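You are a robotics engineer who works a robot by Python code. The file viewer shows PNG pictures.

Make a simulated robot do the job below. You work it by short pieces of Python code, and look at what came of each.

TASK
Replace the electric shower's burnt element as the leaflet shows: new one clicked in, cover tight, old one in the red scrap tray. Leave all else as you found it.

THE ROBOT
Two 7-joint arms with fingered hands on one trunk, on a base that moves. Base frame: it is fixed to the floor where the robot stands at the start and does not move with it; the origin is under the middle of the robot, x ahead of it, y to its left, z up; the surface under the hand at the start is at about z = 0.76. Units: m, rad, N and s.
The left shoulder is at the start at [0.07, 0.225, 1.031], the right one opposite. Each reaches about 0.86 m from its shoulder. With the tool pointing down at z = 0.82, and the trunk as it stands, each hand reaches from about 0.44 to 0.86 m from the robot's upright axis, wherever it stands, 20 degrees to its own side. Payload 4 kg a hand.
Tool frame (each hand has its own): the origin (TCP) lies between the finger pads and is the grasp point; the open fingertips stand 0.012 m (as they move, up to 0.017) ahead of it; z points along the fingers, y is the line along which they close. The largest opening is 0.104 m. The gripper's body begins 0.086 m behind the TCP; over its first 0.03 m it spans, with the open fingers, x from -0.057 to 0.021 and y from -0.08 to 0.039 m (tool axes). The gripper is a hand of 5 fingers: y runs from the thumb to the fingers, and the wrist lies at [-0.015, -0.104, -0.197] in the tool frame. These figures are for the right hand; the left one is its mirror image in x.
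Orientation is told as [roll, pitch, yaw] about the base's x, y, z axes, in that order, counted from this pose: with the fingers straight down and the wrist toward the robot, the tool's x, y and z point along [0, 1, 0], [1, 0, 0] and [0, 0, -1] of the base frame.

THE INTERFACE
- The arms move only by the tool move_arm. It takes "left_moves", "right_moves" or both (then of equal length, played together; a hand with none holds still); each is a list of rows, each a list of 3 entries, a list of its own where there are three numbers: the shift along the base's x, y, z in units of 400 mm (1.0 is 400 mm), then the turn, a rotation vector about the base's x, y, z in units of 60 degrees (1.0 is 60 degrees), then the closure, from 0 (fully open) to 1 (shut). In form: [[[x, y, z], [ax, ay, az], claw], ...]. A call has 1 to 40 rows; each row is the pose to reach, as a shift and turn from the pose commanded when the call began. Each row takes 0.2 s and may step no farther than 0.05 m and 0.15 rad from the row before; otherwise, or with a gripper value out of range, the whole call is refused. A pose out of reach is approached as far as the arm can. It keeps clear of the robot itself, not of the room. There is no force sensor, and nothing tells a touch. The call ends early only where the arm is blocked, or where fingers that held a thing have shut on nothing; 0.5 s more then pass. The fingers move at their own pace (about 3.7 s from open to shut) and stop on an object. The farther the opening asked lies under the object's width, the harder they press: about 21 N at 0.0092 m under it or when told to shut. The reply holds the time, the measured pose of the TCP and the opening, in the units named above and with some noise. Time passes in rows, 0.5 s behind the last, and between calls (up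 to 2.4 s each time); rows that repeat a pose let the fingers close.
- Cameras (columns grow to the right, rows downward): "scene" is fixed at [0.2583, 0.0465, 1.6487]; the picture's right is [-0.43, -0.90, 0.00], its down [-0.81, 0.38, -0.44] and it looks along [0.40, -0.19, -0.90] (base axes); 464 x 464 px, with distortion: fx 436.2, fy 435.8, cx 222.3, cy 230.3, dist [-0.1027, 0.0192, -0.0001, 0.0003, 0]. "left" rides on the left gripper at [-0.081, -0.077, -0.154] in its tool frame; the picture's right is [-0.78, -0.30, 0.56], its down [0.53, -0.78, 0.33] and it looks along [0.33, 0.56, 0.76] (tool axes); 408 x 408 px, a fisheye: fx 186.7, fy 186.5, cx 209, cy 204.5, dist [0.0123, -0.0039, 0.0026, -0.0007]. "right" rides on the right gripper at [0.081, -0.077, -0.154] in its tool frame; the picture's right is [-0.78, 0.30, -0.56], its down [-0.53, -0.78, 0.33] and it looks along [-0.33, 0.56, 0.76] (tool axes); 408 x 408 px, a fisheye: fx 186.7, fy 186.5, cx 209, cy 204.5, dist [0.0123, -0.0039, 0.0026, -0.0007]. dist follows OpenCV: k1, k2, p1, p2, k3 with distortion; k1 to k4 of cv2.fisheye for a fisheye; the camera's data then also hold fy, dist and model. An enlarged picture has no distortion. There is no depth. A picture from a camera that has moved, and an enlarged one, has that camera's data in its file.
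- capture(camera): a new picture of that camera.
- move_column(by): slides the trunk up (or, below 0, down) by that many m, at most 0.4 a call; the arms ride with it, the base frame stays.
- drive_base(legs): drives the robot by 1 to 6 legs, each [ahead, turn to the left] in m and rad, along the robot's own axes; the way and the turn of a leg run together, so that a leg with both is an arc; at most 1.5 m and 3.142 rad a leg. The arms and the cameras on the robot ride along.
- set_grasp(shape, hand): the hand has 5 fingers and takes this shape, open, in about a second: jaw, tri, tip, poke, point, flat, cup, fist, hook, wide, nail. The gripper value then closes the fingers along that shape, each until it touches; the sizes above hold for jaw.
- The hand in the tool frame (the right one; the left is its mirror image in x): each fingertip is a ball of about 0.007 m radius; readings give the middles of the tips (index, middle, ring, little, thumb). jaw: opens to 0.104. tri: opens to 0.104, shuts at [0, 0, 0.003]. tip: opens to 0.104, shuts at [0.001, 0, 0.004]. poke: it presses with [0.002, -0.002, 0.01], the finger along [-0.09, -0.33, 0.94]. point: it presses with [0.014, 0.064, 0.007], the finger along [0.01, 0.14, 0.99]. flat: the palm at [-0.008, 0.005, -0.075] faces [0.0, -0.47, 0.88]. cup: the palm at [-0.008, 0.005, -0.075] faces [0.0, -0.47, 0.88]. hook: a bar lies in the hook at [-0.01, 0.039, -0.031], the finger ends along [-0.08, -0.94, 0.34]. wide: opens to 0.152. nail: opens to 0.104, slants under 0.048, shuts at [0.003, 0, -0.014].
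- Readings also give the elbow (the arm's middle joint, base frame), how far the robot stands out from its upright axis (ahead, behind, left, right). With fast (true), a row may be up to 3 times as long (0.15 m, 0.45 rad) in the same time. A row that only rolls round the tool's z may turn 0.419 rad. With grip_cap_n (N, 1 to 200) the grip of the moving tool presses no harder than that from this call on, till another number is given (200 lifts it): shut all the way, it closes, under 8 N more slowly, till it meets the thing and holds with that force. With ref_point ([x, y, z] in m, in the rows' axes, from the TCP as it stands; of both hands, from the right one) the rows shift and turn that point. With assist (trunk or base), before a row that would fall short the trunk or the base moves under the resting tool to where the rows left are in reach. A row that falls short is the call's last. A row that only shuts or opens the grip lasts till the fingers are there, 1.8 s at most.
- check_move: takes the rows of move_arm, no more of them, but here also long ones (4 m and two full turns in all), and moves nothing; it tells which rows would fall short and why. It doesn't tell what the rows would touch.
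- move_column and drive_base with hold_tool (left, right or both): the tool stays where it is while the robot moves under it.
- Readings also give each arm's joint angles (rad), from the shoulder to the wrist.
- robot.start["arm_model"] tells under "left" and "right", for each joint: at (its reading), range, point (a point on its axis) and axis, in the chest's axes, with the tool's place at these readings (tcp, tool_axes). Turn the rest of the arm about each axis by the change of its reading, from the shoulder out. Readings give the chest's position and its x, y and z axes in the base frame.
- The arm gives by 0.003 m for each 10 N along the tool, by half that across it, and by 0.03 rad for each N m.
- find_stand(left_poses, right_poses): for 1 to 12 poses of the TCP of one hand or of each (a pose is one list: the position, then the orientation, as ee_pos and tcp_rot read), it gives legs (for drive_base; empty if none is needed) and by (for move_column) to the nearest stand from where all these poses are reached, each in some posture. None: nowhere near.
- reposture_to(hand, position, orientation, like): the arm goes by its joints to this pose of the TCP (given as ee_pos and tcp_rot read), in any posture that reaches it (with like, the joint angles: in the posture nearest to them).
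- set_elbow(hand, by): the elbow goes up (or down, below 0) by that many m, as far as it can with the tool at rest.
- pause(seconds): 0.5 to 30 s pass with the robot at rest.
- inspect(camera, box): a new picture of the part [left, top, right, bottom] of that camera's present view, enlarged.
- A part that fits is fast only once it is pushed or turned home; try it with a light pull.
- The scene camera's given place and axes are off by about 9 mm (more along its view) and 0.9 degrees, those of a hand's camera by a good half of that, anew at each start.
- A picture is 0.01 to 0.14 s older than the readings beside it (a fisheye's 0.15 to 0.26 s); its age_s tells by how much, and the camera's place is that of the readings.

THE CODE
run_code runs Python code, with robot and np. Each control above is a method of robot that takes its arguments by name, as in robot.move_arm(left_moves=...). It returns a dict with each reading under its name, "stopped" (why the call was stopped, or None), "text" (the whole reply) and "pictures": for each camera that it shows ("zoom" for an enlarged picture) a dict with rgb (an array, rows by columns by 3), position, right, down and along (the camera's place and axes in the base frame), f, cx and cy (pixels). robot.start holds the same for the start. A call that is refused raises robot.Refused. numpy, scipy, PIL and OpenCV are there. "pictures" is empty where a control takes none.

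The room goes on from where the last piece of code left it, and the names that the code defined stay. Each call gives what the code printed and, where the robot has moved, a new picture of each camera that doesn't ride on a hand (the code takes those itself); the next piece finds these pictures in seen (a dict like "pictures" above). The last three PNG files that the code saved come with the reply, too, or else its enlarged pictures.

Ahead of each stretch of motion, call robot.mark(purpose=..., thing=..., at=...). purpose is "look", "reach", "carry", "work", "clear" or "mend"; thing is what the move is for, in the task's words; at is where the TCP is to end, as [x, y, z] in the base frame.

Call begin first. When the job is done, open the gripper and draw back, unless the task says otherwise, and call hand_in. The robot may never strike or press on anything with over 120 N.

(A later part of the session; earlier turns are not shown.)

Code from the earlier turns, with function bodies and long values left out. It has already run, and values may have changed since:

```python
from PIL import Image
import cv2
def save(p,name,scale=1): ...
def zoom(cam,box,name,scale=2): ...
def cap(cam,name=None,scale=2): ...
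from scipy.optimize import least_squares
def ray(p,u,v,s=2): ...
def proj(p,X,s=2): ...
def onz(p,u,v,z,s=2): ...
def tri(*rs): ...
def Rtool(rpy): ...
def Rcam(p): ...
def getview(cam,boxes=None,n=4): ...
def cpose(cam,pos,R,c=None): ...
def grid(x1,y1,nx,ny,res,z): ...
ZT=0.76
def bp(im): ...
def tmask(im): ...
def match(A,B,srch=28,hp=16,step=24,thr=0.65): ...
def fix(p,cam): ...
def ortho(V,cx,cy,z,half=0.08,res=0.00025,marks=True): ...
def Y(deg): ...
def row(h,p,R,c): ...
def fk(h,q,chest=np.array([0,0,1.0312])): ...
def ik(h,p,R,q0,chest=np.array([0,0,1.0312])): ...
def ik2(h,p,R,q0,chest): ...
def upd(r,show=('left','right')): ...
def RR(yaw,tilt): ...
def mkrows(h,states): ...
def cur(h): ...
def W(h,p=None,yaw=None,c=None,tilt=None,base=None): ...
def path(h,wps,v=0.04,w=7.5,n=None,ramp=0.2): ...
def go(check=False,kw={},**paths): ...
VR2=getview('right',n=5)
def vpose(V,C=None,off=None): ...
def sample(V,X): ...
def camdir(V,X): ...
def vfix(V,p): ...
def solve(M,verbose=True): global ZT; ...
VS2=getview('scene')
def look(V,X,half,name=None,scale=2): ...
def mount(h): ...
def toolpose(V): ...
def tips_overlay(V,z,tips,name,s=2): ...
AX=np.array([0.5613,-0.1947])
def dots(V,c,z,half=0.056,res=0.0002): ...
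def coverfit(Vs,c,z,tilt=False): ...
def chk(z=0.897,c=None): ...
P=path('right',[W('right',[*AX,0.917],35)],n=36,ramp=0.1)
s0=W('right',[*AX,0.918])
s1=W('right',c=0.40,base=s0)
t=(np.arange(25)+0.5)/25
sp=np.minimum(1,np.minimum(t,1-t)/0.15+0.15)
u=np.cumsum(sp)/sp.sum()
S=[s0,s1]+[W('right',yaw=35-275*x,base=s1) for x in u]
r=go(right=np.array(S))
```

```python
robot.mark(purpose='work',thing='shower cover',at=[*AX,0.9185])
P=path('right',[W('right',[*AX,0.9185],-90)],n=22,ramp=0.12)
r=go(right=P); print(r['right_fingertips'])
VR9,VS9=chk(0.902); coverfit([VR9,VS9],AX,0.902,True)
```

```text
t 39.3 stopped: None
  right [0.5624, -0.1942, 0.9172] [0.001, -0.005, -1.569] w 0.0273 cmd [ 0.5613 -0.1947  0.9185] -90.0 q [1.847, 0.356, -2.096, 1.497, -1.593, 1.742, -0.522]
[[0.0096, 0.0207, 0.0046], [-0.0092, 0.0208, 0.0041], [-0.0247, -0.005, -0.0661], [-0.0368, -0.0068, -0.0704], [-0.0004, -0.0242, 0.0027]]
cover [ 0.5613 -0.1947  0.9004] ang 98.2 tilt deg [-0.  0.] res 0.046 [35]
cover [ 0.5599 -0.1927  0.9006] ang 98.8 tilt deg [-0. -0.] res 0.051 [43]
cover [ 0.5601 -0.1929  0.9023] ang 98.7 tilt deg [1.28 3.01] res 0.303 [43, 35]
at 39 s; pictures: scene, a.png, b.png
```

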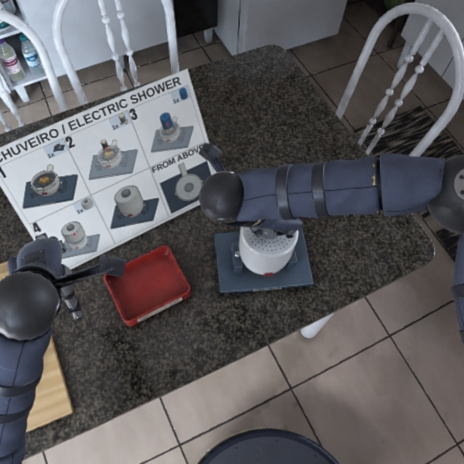

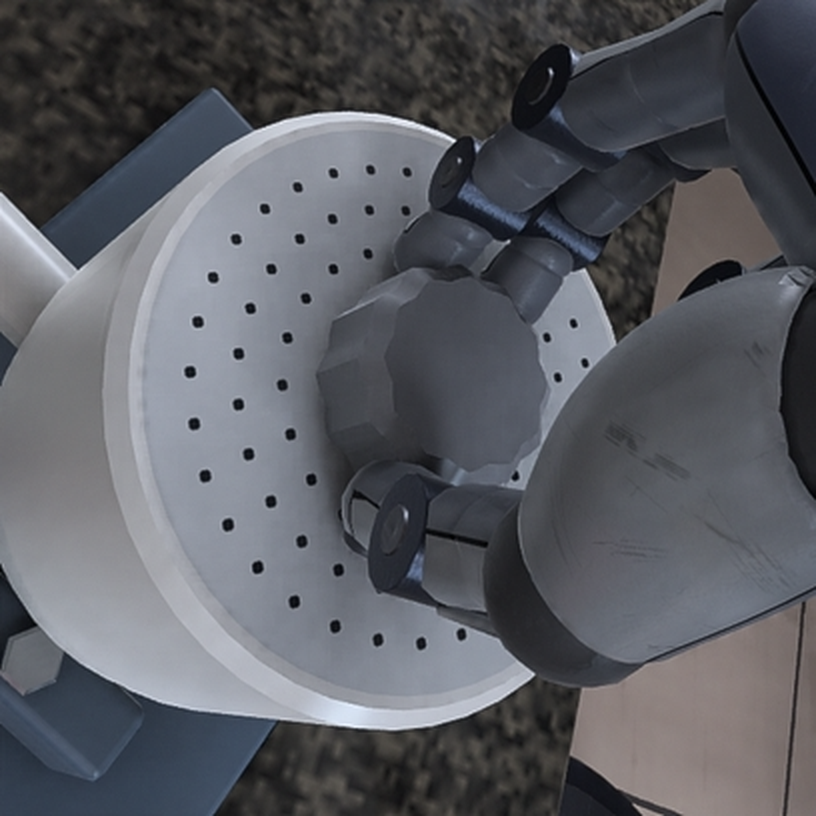

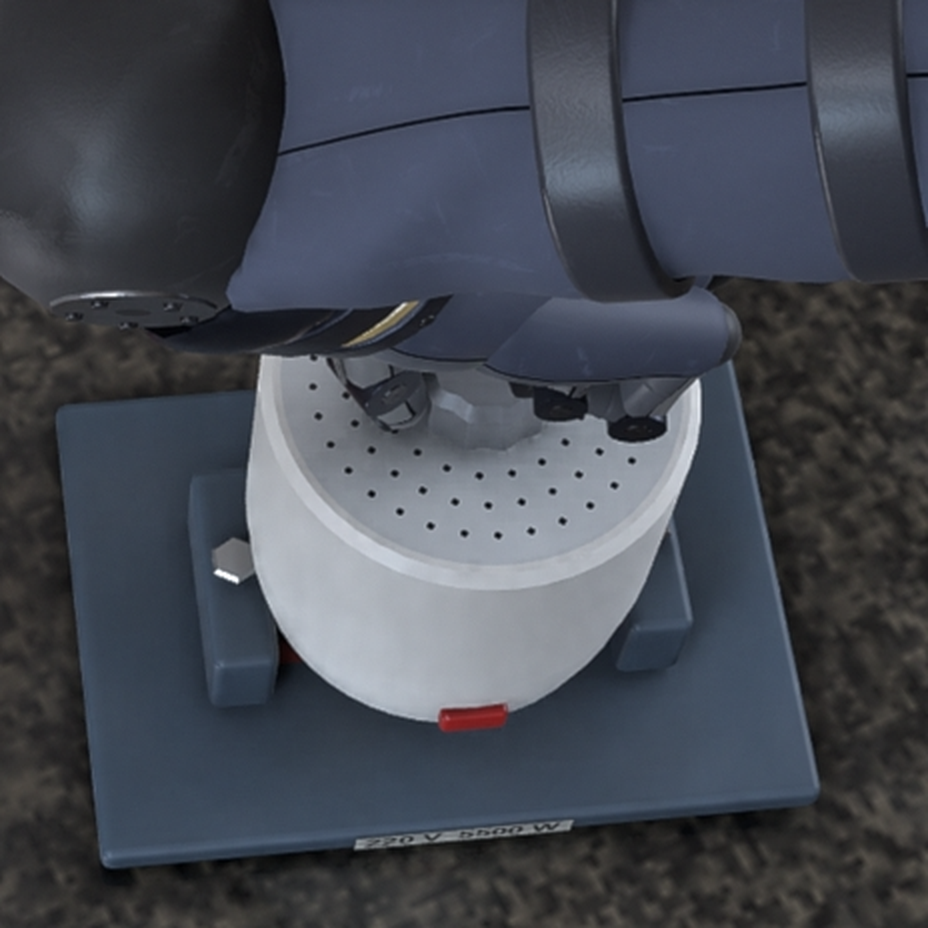

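```python
robot.mark(purpose='work',thing='shower cover',at=[*AX,0.9205])
P=path('right',[W('right',[*AX,0.9205],20)],n=16,ramp=0.12)
r=go(right=P); print(r['right_fingertips'])
VR10,VS10=chk(0.903); coverfit([VR10],AX,0.903,True); coverfit([VS10],AX,0.903,True)
```

```text
t 42.9 stopped: None
  right [0.5618, -0.1932, 0.9203] [-0.002, -0.002, 0.348] w 0.0265 cmd [ 0.5613 -0.1947  0.9205] 20.0 q [1.937, 0.883, -2.155, 1.925, -1.986, 0.735, -2.222]
[[0.0096, 0.0207, 0.0046], [-0.0089, 0.0219, 0.0037], [-0.0247, -0.005, -0.0661], [-0.0368, -0.0068, -0.0704], [-0.0004, -0.0242, 0.0027]]
cover [ 0.561  -0.1944  0.9022] ang 28.3 tilt deg [-0.  0.] res 0.051 [33]
cover [ 0.5606 -0.195   0.9029] ang 28.4 tilt deg [0. 0.] res 0.052 [43]
cover [ 0.4509 -0.1347  1.0976] ang 21.0 tilt deg [-134.89  227.48] res 0.001 [43]
cover [ 0.5606 -0.1942  0.9031] ang 28.2 tilt deg [-0.23  0.31] res 0.052 [33]
at 43 s; pictures: scene, a.png, b.png
```

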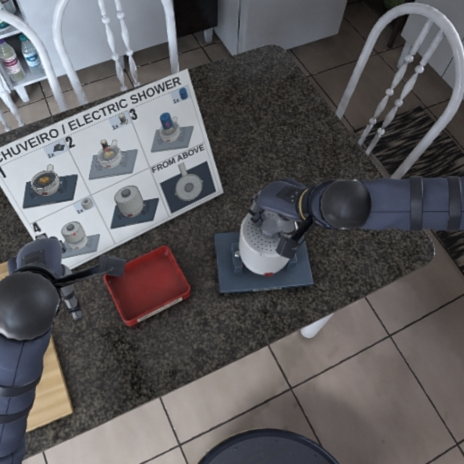

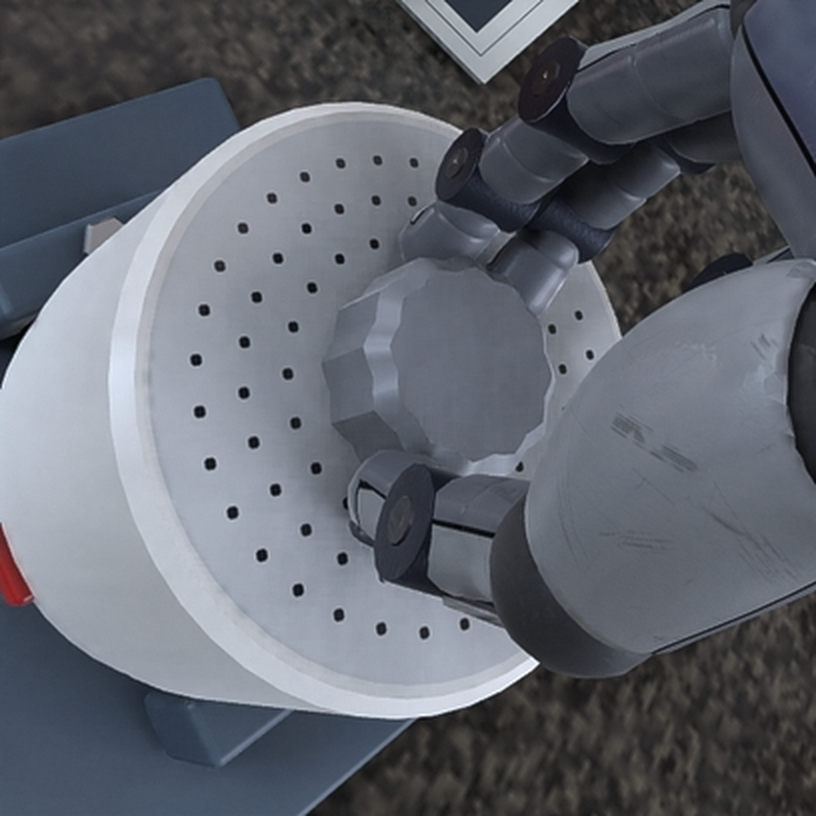

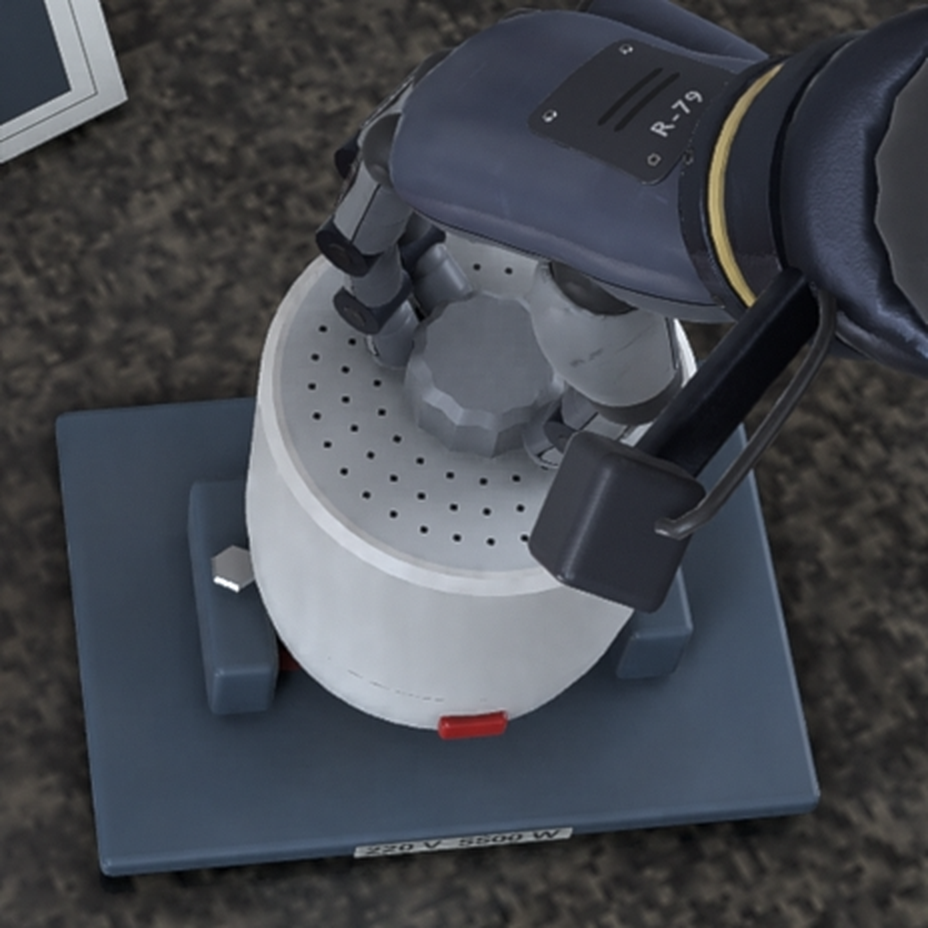

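```python
robot.mark(purpose='carry',thing='shower cover',at=[*AX,0.9245])
r=go(right=path('right',[W('right',[*AX,0.9245])],n=2)); print(r['right_fingertips'])
VR11,VS11=chk(0.906)
```

```text
t 43.5 stopped: None
  right [0.5616, -0.1934, 0.9207] [-0.003, 0.001, 0.35] w 0.0262 cmd [ 0.5613 -0.1947  0.9245] 20.0 q [1.941, 0.883, -2.155, 1.925, -1.977, 0.737, -2.231]
[[0.0096, 0.0207, 0.0046], [-0.0089, 0.0219, 0.0037], [-0.0247, -0.005, -0.0661], [-0.0368, -0.0068, -0.0704], [-0.0004, -0.0242, 0.0027]]
cover [ 0.5611 -0.1946  0.9018] ang 28.4 tilt deg [-0.  0.] res 0.044 [32]
cover [ 0.5606 -0.1954  0.9021] ang 28.5 tilt deg [0. 0.] res 0.052 [44]
at 44 s; pictures: scene, a.png, b.png
```

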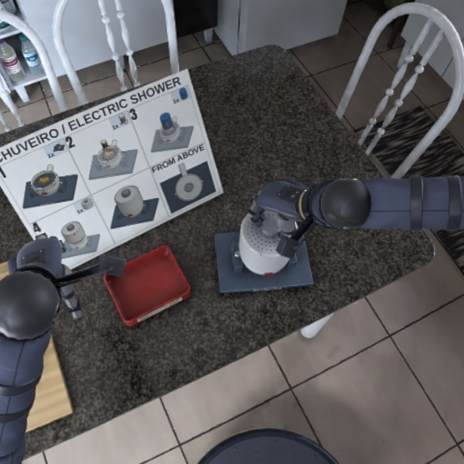

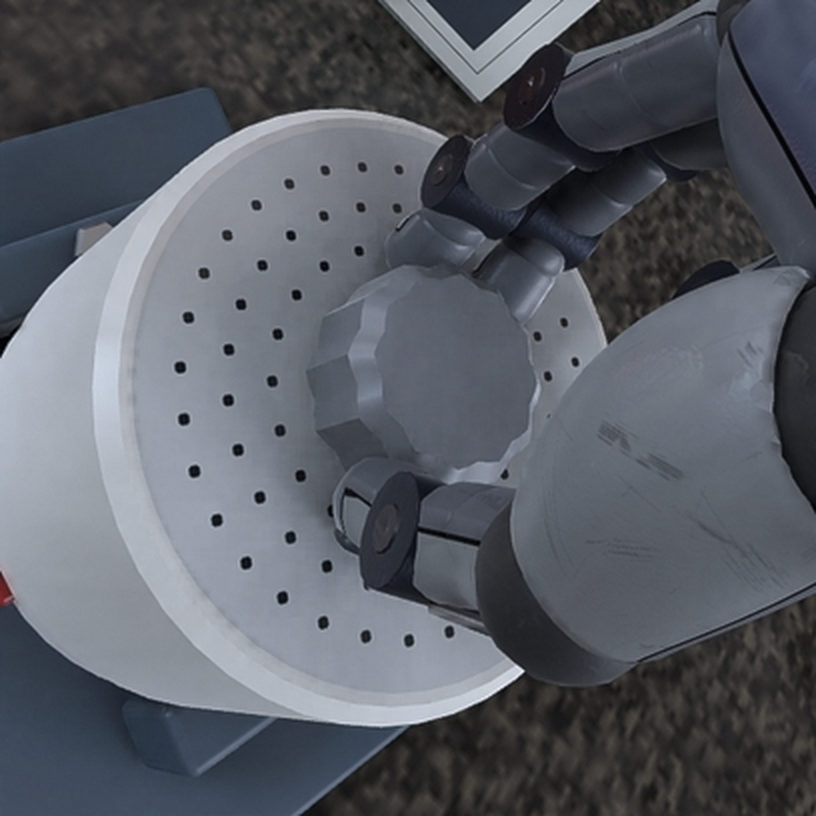

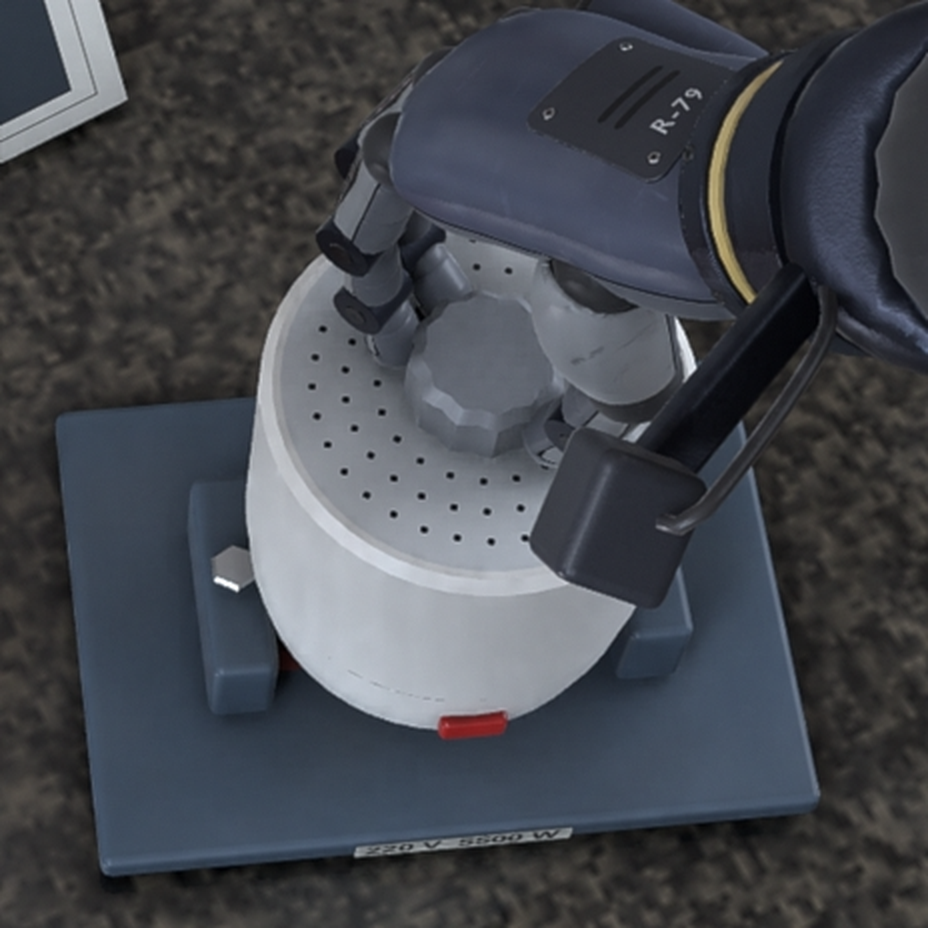

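```python
def rewind(y1,z0,z1,n=25):
    s0=W('right',[*AX,z0]); s1=W('right',c=0.40,base=s0); y0=s0[3]
    t=(np.arange(n)+0.5)/n; sp=np.minimum(1,np.minimum(t,1-t)/0.15+0.15); u=np.cumsum(sp)/sp.sum()
    S=[s0,s1]+[W('right',yaw=y0+(y1-y0)*x,base=s1) for x in u]
    S.append(W('right',[*AX,z1],base=S[-1])); S.append(W('right',c=1,base=S[-1]))
    robot.mark(purpose='reach',thing='shower cover knob',at=[*AX,z1])
    r=go(right=np.array(S)); print(r['right_fingertips']); return r
r=rewind(-250,0.9205,0.9174)
if not r['stopped'] and 0.024<r['right_width']<0.034:
    robot.mark(purpose='work',thing='shower cover',at=[*AX,0.9225])
    P=path('right',[W('right',[*AX,0.9225],-60)],n=27,ramp=0.12)
    r=go(right=P); print(r['right_fingertips'])
VR12,VS12=chk(0.904)
```

```text
t 52.7 stopped: None
  right [0.5616, -0.1962, 0.9189] [0.004, 0.004, 1.922] w 0.0302 cmd [ 0.5613 -0.1947  0.9174] -250.0 q [1.705, 0.675, -1.936, 1.222, -0.71, 1.302, 1.557]
[[0.009, 0.0237, 0.0033], [-0.0089, 0.0226, 0.0047], [-0.0256, -0.0066, -0.0604], [-0.0363, -0.007, -0.0659], [0.0002, -0.0221, 0.0033]]
t 58.4 stopped: None
  right [0.5622, -0.1936, 0.9235] [0.001, 0.006, -1.048] w 0.0286 cmd [ 0.5613 -0.1947  0.9225] -60.0 q [1.929, 0.471, -2.14, 1.745, -1.817, 1.538, -0.848]
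[[0.0085, 0.0227, 0.0046], [-0.0102, 0.0232, 0.0041], [-0.0254, -0.0037, -0.0645], [-0.0366, -0.0052, -0.0702], [-0.0009, -0.0218, 0.0034]]
cover [ 0.5615 -0.1962  0.9062] ang 38.1 tilt deg [0. 0.] res 0.048 [14]
cover [ 0.5608 -0.1951  0.9053] ang 38.7 tilt deg [ 0. -0.] res 0.082 [44]
at 58 s; pictures: scene, a.png, b.png
```

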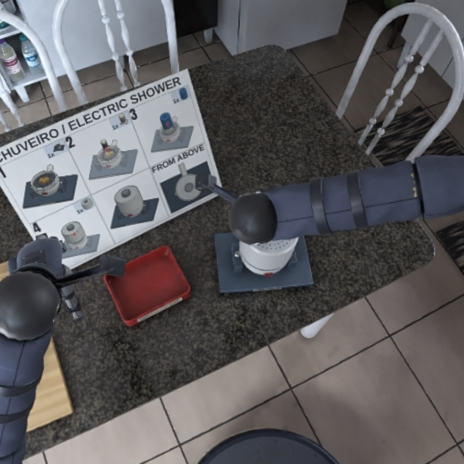

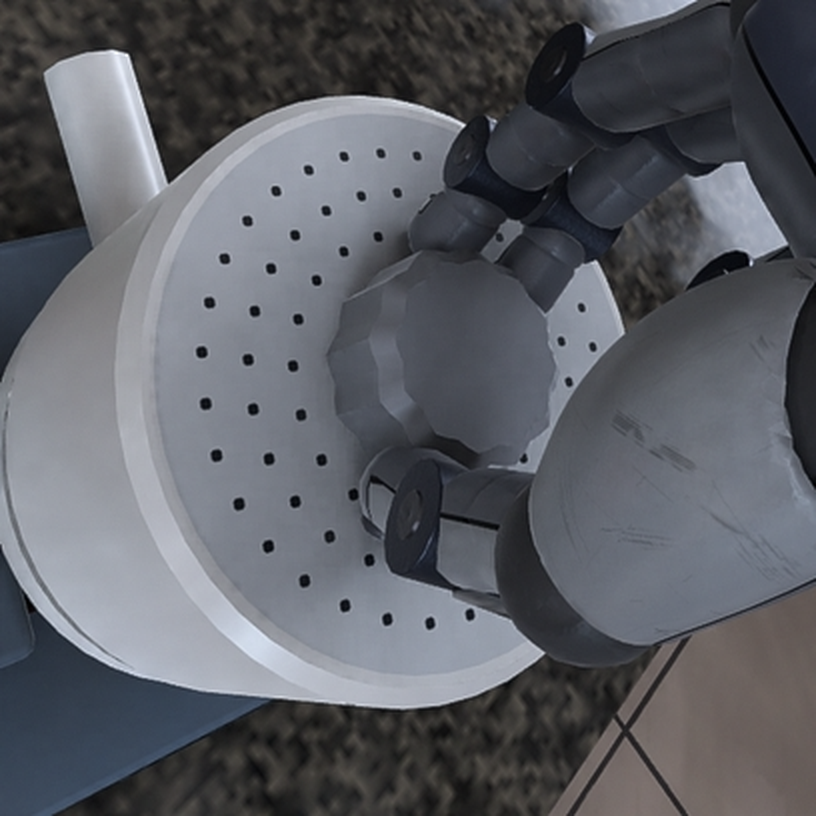

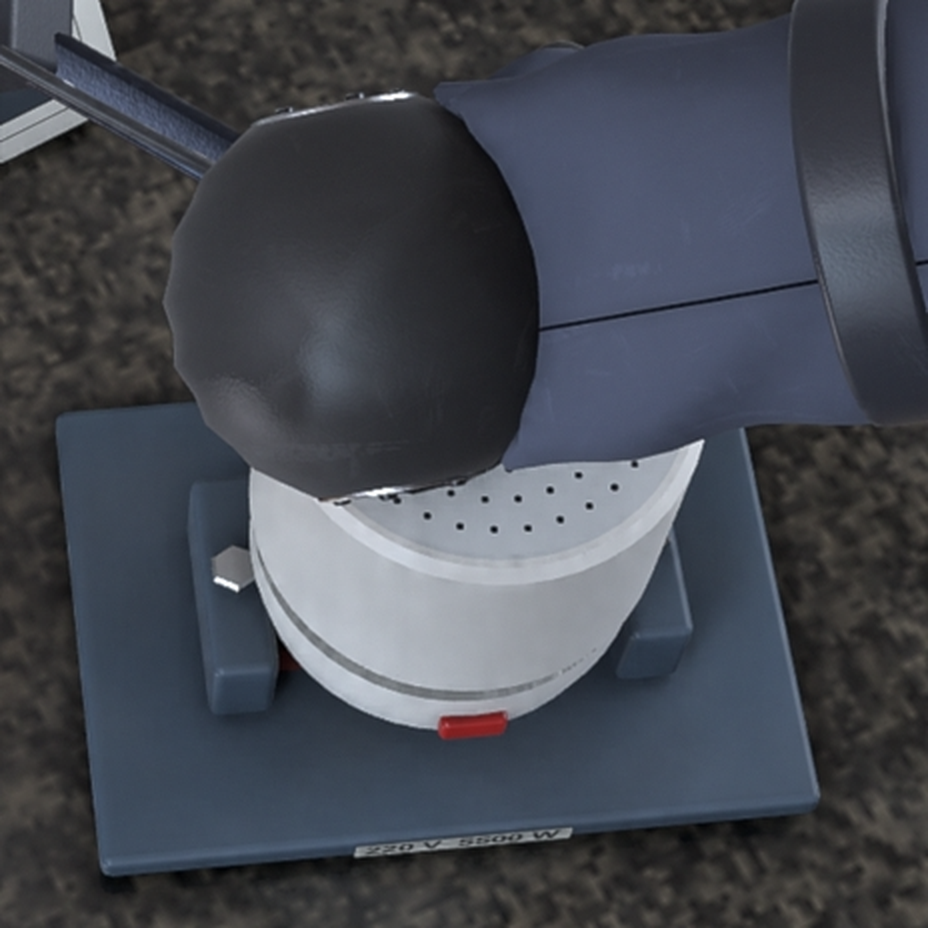

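```python
robot.mark(purpose='carry',thing='shower cover',at=[*AX,1.01])
S=[W('right',[*AX,z],y) for z,y in ((0.925,-60),(0.93,-60),(0.938,-60),(0.951,-58),(0.969,-53),(0.988,-47),(1.003,-42),(1.01,-40))]
r=go(right=np.array(S)); print(r['right_fingertips'])
VR13,VS13=chk(0.993)
VL13=getview('left',boxes=[]); save(VL13['base'],'c.png')
```

```text
t 60.3 stopped: None
  right [0.5606, -0.1952, 1.0105] [0.001, -0.002, -0.696] w 0.0287 cmd [ 0.5613 -0.1947  1.01  ] -40.0 q [2.103, 0.604, -2.068, 1.866, -1.827, 1.482, -1.225]
[[0.0085, 0.0227, 0.0046], [-0.0091, 0.0234, 0.0042], [-0.0254, -0.0037, -0.0645], [-0.0366, -0.0052, -0.0702], [-0.0001, -0.0219, 0.0031]]
cover [ 0.5618 -0.1965  0.9955] ang 57.9 tilt deg [ 0. -0.] res 0.044 [31]
cover [ 0.5603 -0.197   0.994 ] ang 58.5 tilt deg [ 0. -0.] res 0.04 [44]
at 60 s; pictures: scene, a.png, b.png, c.png
```

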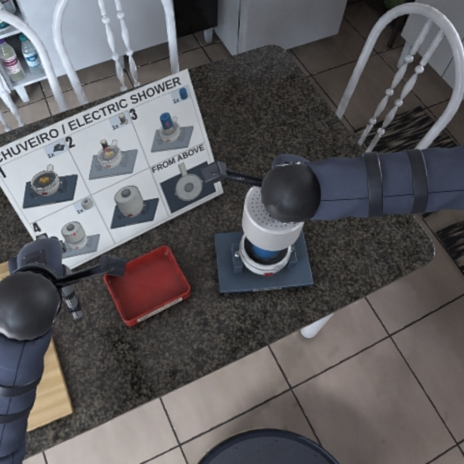

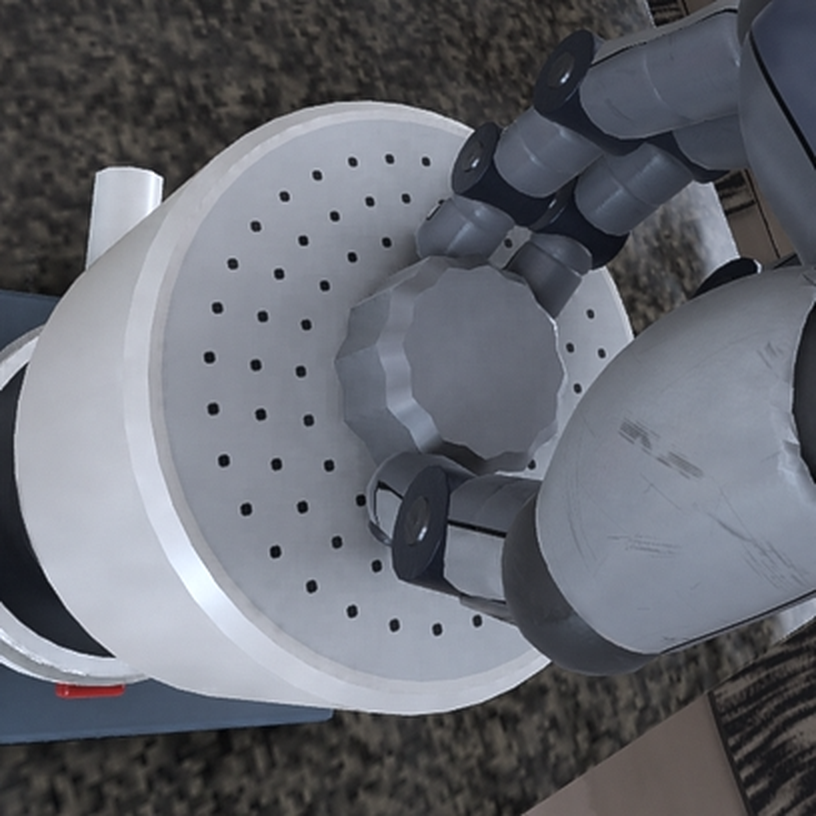

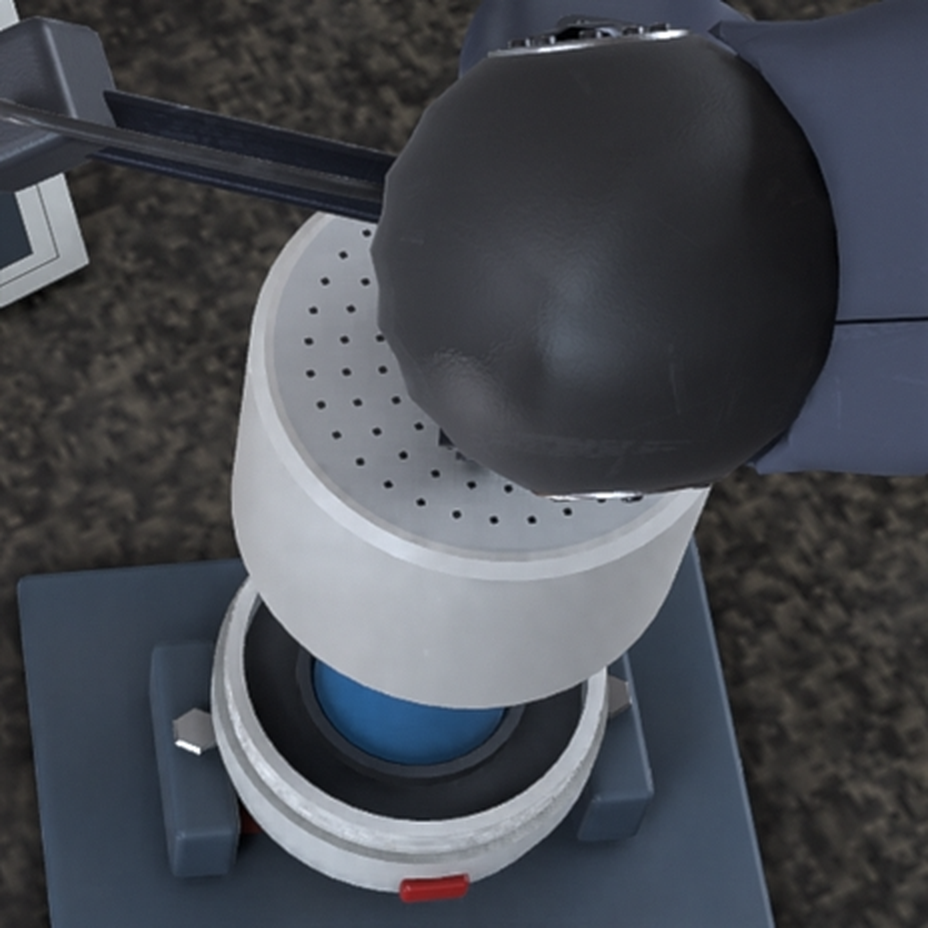

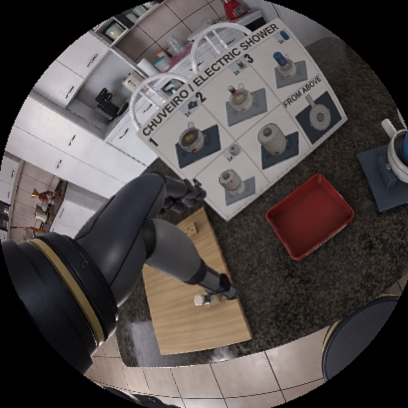

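```python
def circ(c,r,z,n=90):
    th=np.linspace(0,2*np.pi,n); return np.stack([c[0]+r*np.cos(th),c[1]+r*np.sin(th),np.full(n,z)],1)
def overlay(V,z,curves,name,s=2):
    q=vfix(V,z); im=cv2.resize(np.array(z['rgb'],np.uint8),None,fx=s,fy=s,interpolation=cv2.INTER_CUBIC)
    cols=[(0,255,0),(255,0,0),(255,255,0),(255,0,255),(0,255,255),(255,128,0)]
    for i,X in enumerate(curves): cv2.polylines(im,[np.round(proj(q,X,s)*16).astype(np.int32)],False,cols[i%6],1,cv2.LINE_AA,4)
    Image.fromarray(im).save(name)
def zfor(V,z,u,v,c,r):
    o,d=ray(vfix(V,z),u,v); oo=o[:2]-c; A=d[:2]@d[:2];B=2*oo@d[:2];C=oo@oo-r*r
    t=(-B-np.sqrt(B*B-4*A*C))/(2*A); return (o+t*d)[2]
print(zfor(VS13,VS13['tiles'][-1],475,707,np.array([0.5615,-0.1965]),0.0545))
print(zfor(VS12,VS12['tiles'][-1],470,691,np.array([0.5613,-0.1952]),0.0545))
print(zfor(VR13,VR13['tiles'][-1],16,440,np.array([0.5603,-0.197]),0.0545))
print(zfor(VR2,VR2['tiles'][-1],0,262,np.array([0.5612,-0.1946]),0.0545))
overlay(VS13,VS13['tiles'][-1],[circ([0.5615,-0.1965],0.0545,0.992),circ([0.5615,-0.1965],0.0545,0.921),circ(AX,0.05,0.835),circ(AX,0.054,0.822)],'a.png')
overlay(VR13,VR13['tiles'][-1],[circ([0.5603,-0.197],0.0545,0.991),circ([0.5603,-0.197],0.0545,0.921)],'b.png')
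Image.fromarray(sample(VS2,grid(1.0,0.1,700,800,0.001,ZT))).save('c.png')
```

```text
0.9248155347738327
0.834239062363027
0.9213433077300563
code30:10: RuntimeWarning: invalid value encountered in sqrt
  t=(-B-np.sqrt(B*B-4*A*C))/(2*A); return (o+t*d)[2]
nan
at 60 s; pictures: a.png, b.png, c.png
```

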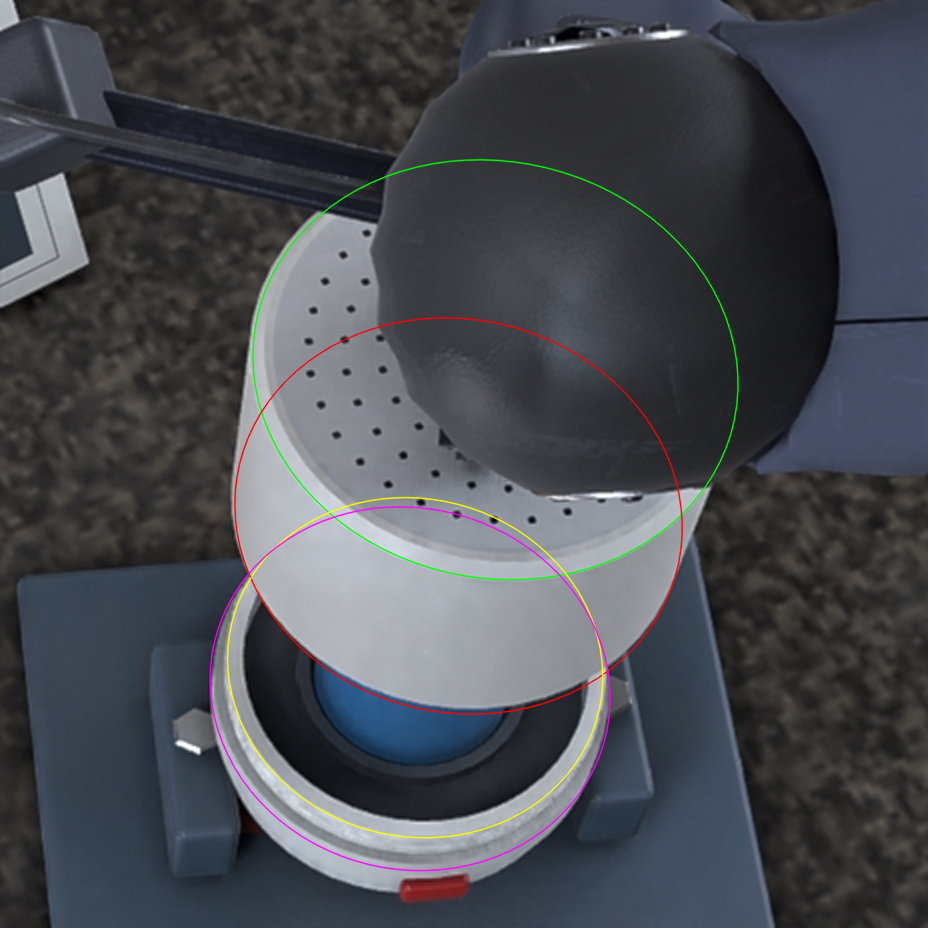

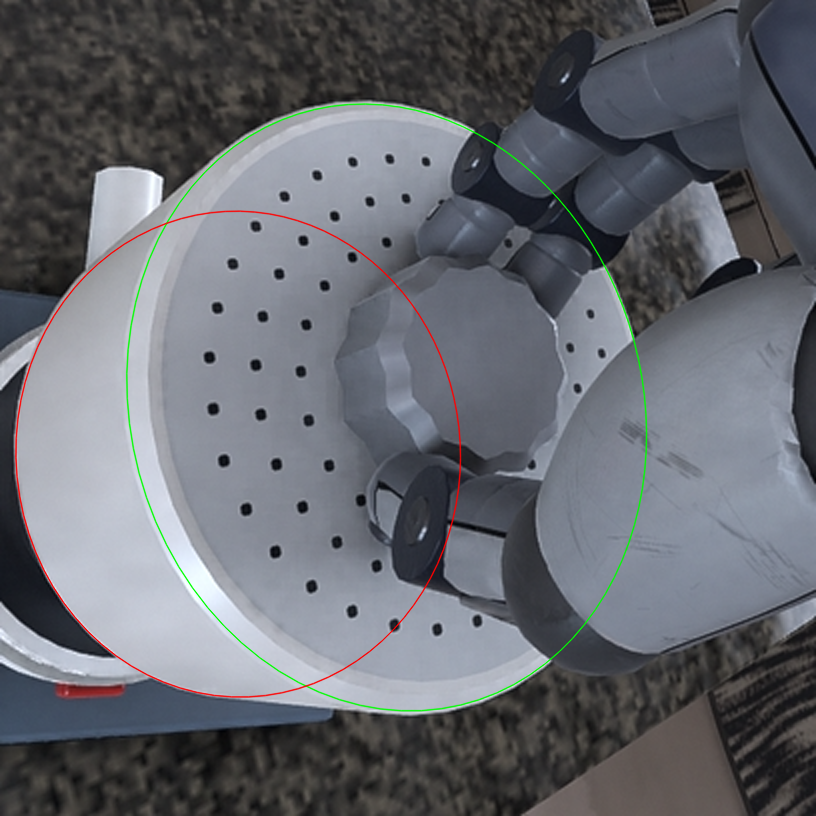

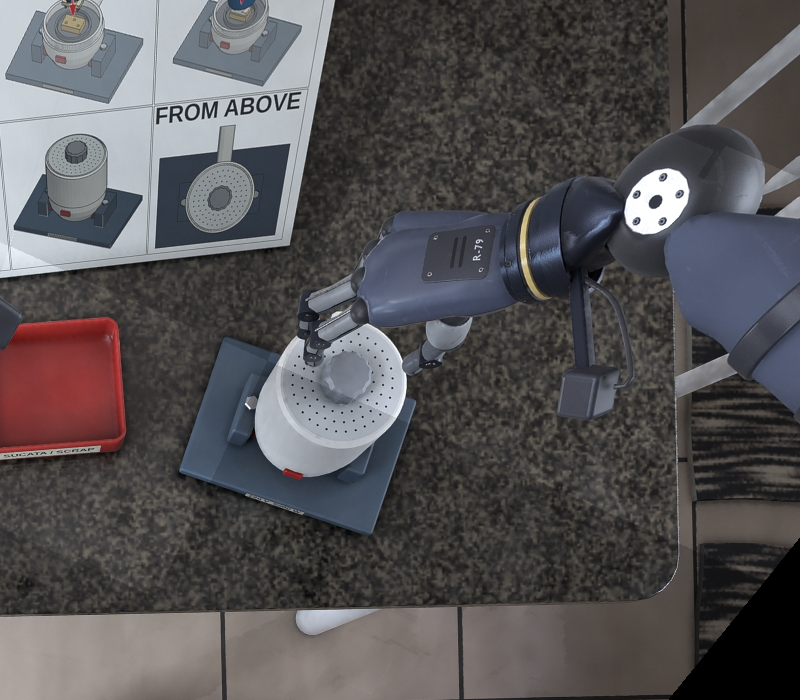

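```python
CP=np.array([0.53,-0.42])
robot.mark(purpose='carry',thing='shower cover',at=[*CP,0.8422])
P=path('right',[W('right',[0.545,-0.33,1.003],-22),W('right',[0.531,-0.412,0.93],-5),W('right',[*CP,0.848],0)],v=0.035,ramp=0.25)
P=np.vstack([P,W('right',[*CP,0.8445],base=P[-1]),W('right',[*CP,0.8422],base=P[-1])])
r=go(right=P)
VR14,VS14=chk(0.8273,CP)
```

```text
t 63.3 stopped: None
  right [0.53, -0.4196, 0.8431] [0.0, 0.002, -0.004] w 0.029 cmd [ 0.53   -0.42    0.8422] 0.0 q [1.785, 1.344, -2.168, 1.806, -2.075, 0.644, -2.388]
cover [ 0.5312 -0.4208  0.8268] ang 97.7 tilt deg [-0.  0.] res 0.051 [47]
cover [ 0.5317 -0.4202  0.8268] ang 97.7 tilt deg [-0. -0.] res 0.042 [45]
at 63 s; pictures: scene, a.png, b.png
```

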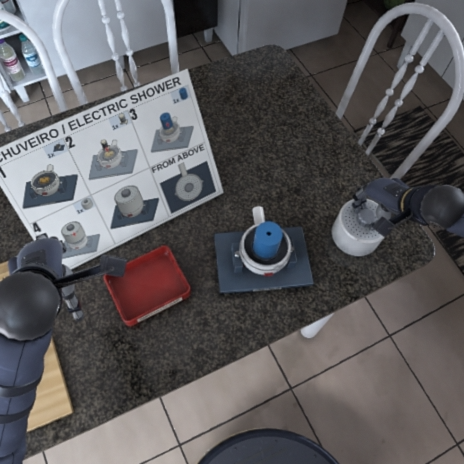

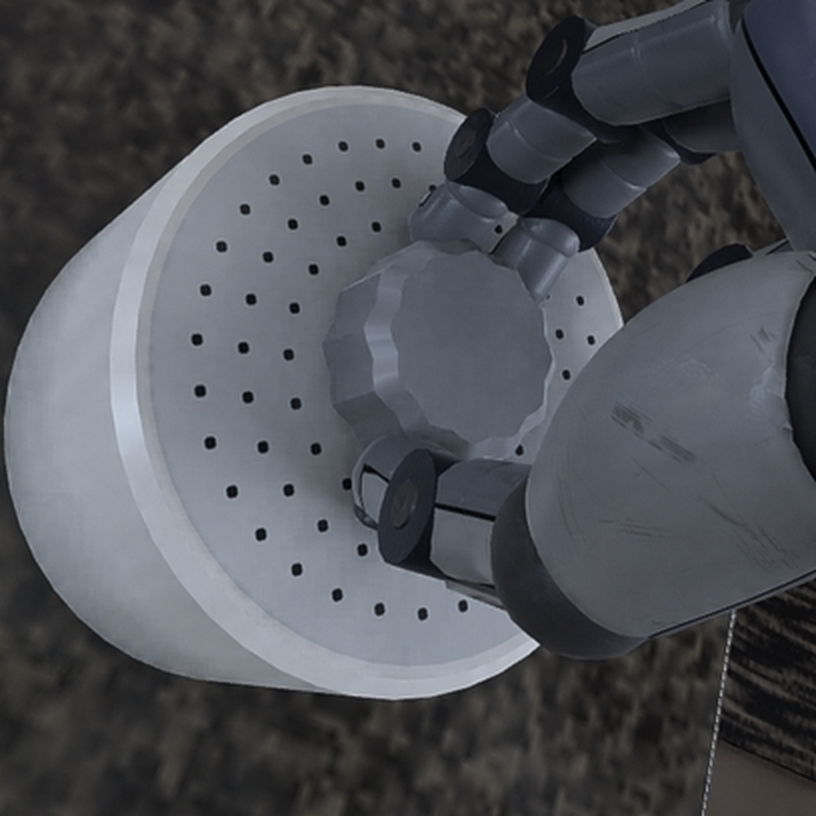

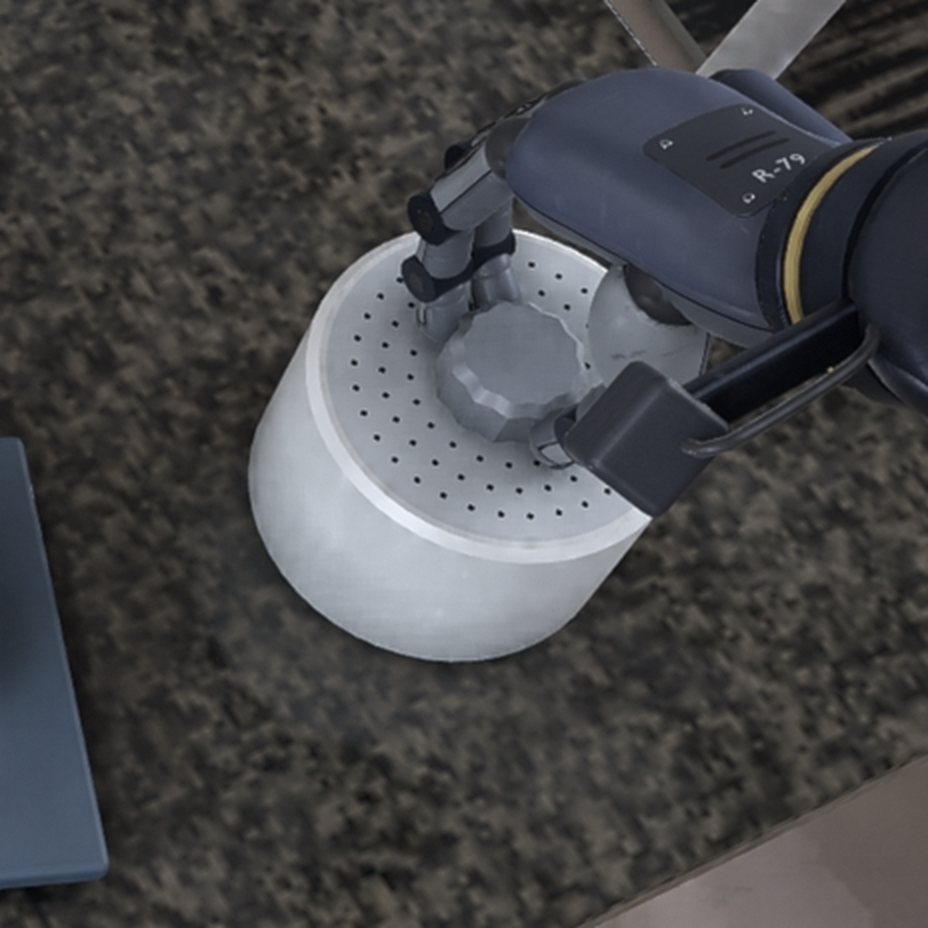

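```python
zS=look(VS14,[*AX,0.85],36,'a.png'); zR=look(VR14,[*AX,0.85],45,'b.png')
```

```text
at 63 s; pictures: a.png, b.png
```

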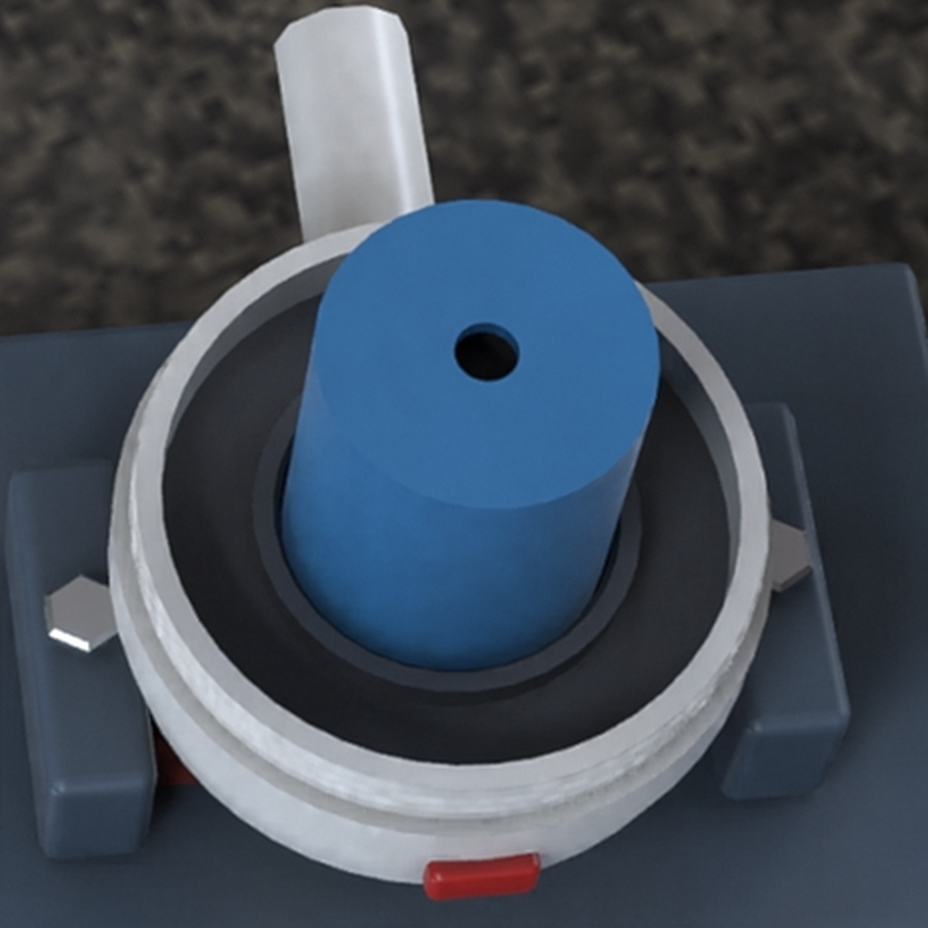

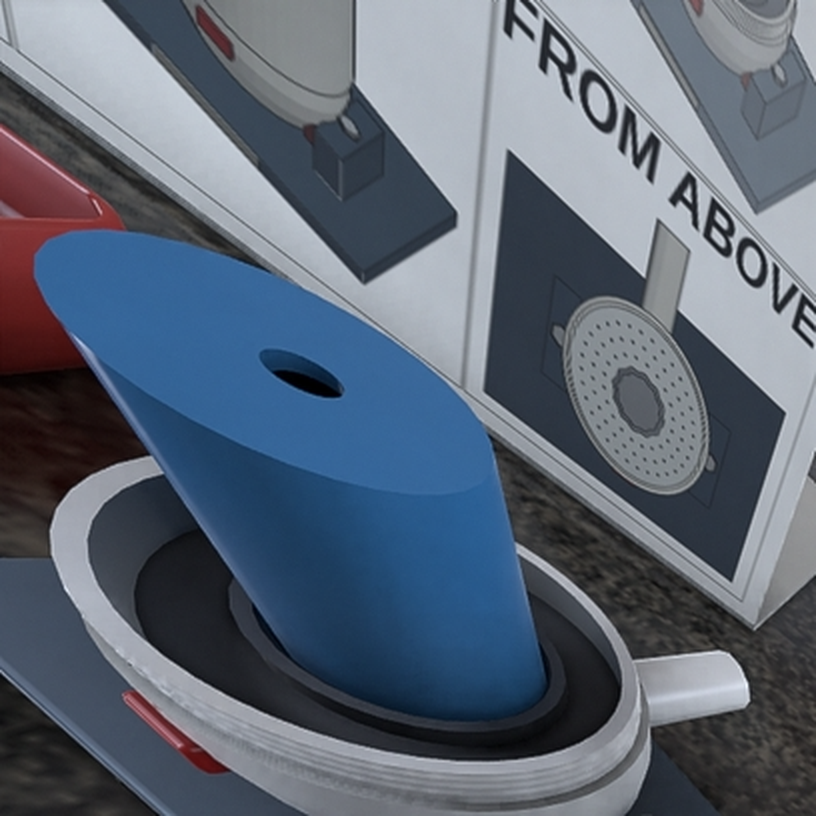

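```python
print(tri(ray(vfix(VS14,zS),487,352),ray(vfix(VR14,zR),303,373)))
def fitcirc(obs,c,r,z,fixc=False):
    def f(x):
        out=[]
        for V,zz,pts in obs:
            q=vfix(V,zz)
            for u,v in pts: out.append((np.linalg.norm(onz(q,u,v,x[3])[:2]-x[:2])-x[2])*1000)
        return np.r_[out,(x[:2]-c)*(1e5 if fixc else 0)]
    s=least_squares(f,[c[0],c[1],r,z],x_scale=0.001); print(s.x,np.abs(s.fun).max().round(2)); return s.x
fitcirc([(VS14,zS,[(470,199),(659,360),(510,508),(315,340),(375,235),(600,243)]),(VR14,zR,[(34,265),(110,230),(300,282),(494,455),(430,495),(250,451)])],AX,0.025,0.885)
fitcirc([(VS14,zS,[(162,490),(480,765),(740,520),(250,304),(300,708),(680,672)]),(VR14,zR,[(88,540),(618,680),(470,757),(200,682)])],AX,0.045,0.835)
fitcirc([(VS14,zS,[(252,510),(460,691),(641,530),(330,650),(580,650)]),(VR14,zR,[(229,600),(565,680),(470,735),(330,700)])],AX,0.03,0.825)
fitcirc([(VS14,zS,[(274,510),(460,671),(620,530)]),(VR14,zR,[(549,675),(470,721),(330,683)])],AX,0.03,0.825)
```

```text
(array([ 0.5605, -0.1943,  0.8893]), [0.0001, 0.0001])
[ 0.5603 -0.1944  0.026   0.8895] 1.22
[ 0.5602 -0.1942  0.0455  0.8393] 0.86
[ 0.5605 -0.1944  0.031   0.8316] 0.24
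[ 0.5605 -0.1942  0.0275  0.8329] 0.59
at 63 s; pictures: none, as the robot has not moved
```

```python
robot.mark(purpose='clear',thing='shower cover',at=[*CP,0.8432])
r=go(right=np.array([W('right',c=0.42)]))
SA=np.array([0.5608,-0.1945])
robot.mark(purpose='reach',thing='blue sleeve',at=[*SA,0.878])
P=path('right',[W('right',[0.531,-0.415,0.885],0,0.25),W('right',[0.545,-0.31,0.932],0,0.22),W('right',[0.5603,-0.203,0.922],0,0.22),W('right',[*SA,0.878],0,0.22)],v=0.032,ramp=0.3)
r=go(right=P)
VR15=getview('right',boxes=[]); z=look(VR15,[*SA,0.87],60); overlay(VR15,z,[circ(SA,0.026,0.8893),circ(SA,0.0455,0.8393)],'a.png')
print(toolpose(VR15)[0])
```

```text
t 64.8 stopped: None
  right [0.5306, -0.4203, 0.8435] [0.0, 0.002, -0.005] w 0.0644 cmd [ 0.53   -0.42    0.8422] 0.0 q [1.785, 1.346, -2.168, 1.81, -2.08, 0.644, -2.382]
t 68.1 stopped: None
  right [0.5615, -0.1943, 0.879] [0.0, 0.004, -0.004] w 0.0797 cmd [ 0.5608 -0.1945  0.878 ] 0.0 q [1.74, 0.834, -2.025, 1.943, -2.26, 1.009, -1.744]
[ 0.5606 -0.1937  0.879 ]
at 68 s; pictures: scene, a.png
```

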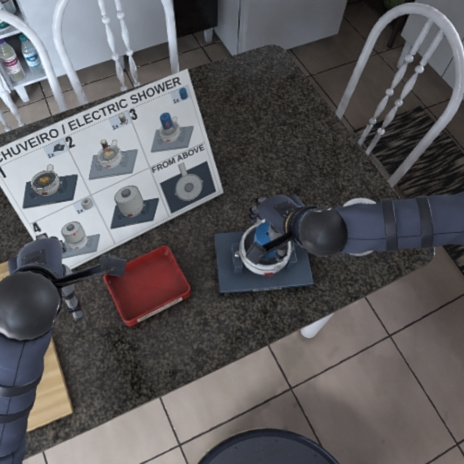

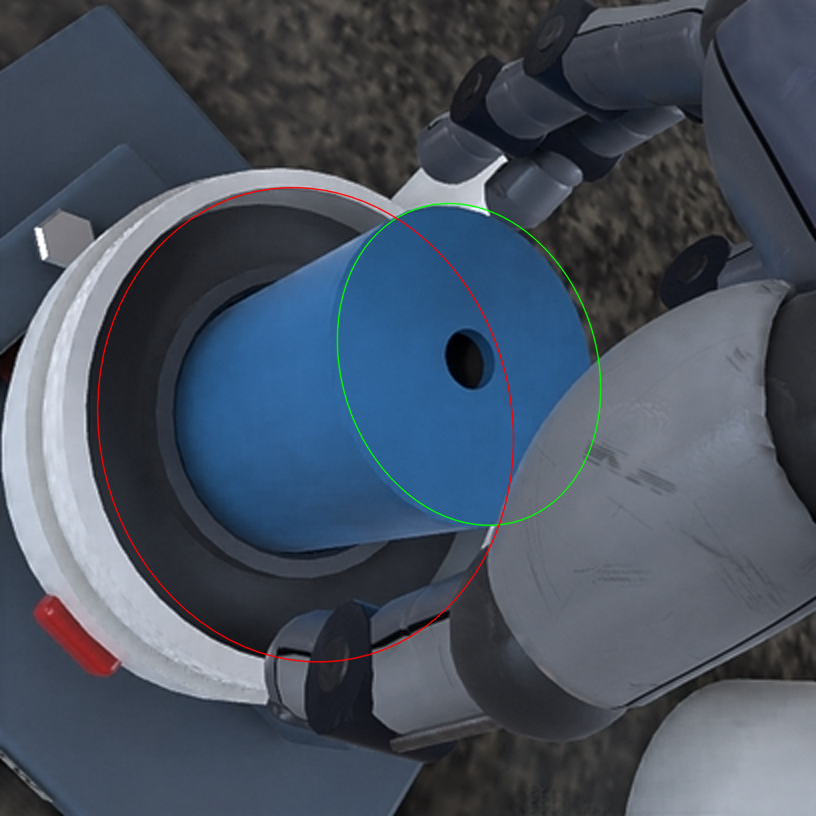

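```python
robot.mark(purpose='reach',thing='blue sleeve',at=[*SA,0.878])
r=go(right=np.array([W('right',c=1)])); print(r['right_fingertips'])
VR16=getview('right',boxes=[]); z=look(VR16,[*SA,0.87],60,'a.png')
if 0.038<r['right_width']<0.056:
    robot.mark(purpose='carry',thing='blue sleeve',at=[*SA,0.955])
    r=go(right=np.array([W('right',[*SA,z]) for z in (0.881,0.886,0.894,0.907,0.924,0.941,0.955)])); print(r['right_fingertips'])
VR17=getview('right',boxes=[]); z=look(VR17,[*SA,0.91],60,'b.png')
VS17=getview('scene',boxes=[]); z=look(VS17,[*SA,0.87],45,'c.png')
```

```text
t 70.2 stopped: None
  right [0.5615, -0.1945, 0.879] [0.001, 0.004, -0.004] w 0.0414 cmd [ 0.5608 -0.1945  0.878 ] 0.0 q [1.74, 0.834, -2.025, 1.943, -2.26, 1.009, -1.745]
[[0.0098, 0.0287, 0.0034], [-0.009, 0.0289, 0.0037], [-0.0252, -0.0065, -0.0606], [-0.0366, -0.0081, -0.0664], [-0.0001, -0.0317, 0.0026]]
t 72.1 stopped: None
  right [0.561, -0.1941, 0.9533] [0.001, 0.004, -0.004] w 0.0409 cmd [ 0.5608 -0.1945  0.955 ] 0.0 q [1.88, 0.864, -1.951, 1.97, -2.065, 1.105, -1.868]
[[0.0093, 0.0292, 0.0036], [-0.009, 0.0289, 0.0037], [-0.025, -0.0045, -0.0665], [-0.0371, -0.0056, -0.0698], [-0.0001, -0.0317, 0.0026]]
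at 72 s; pictures: scene, a.png, b.png, c.png
```

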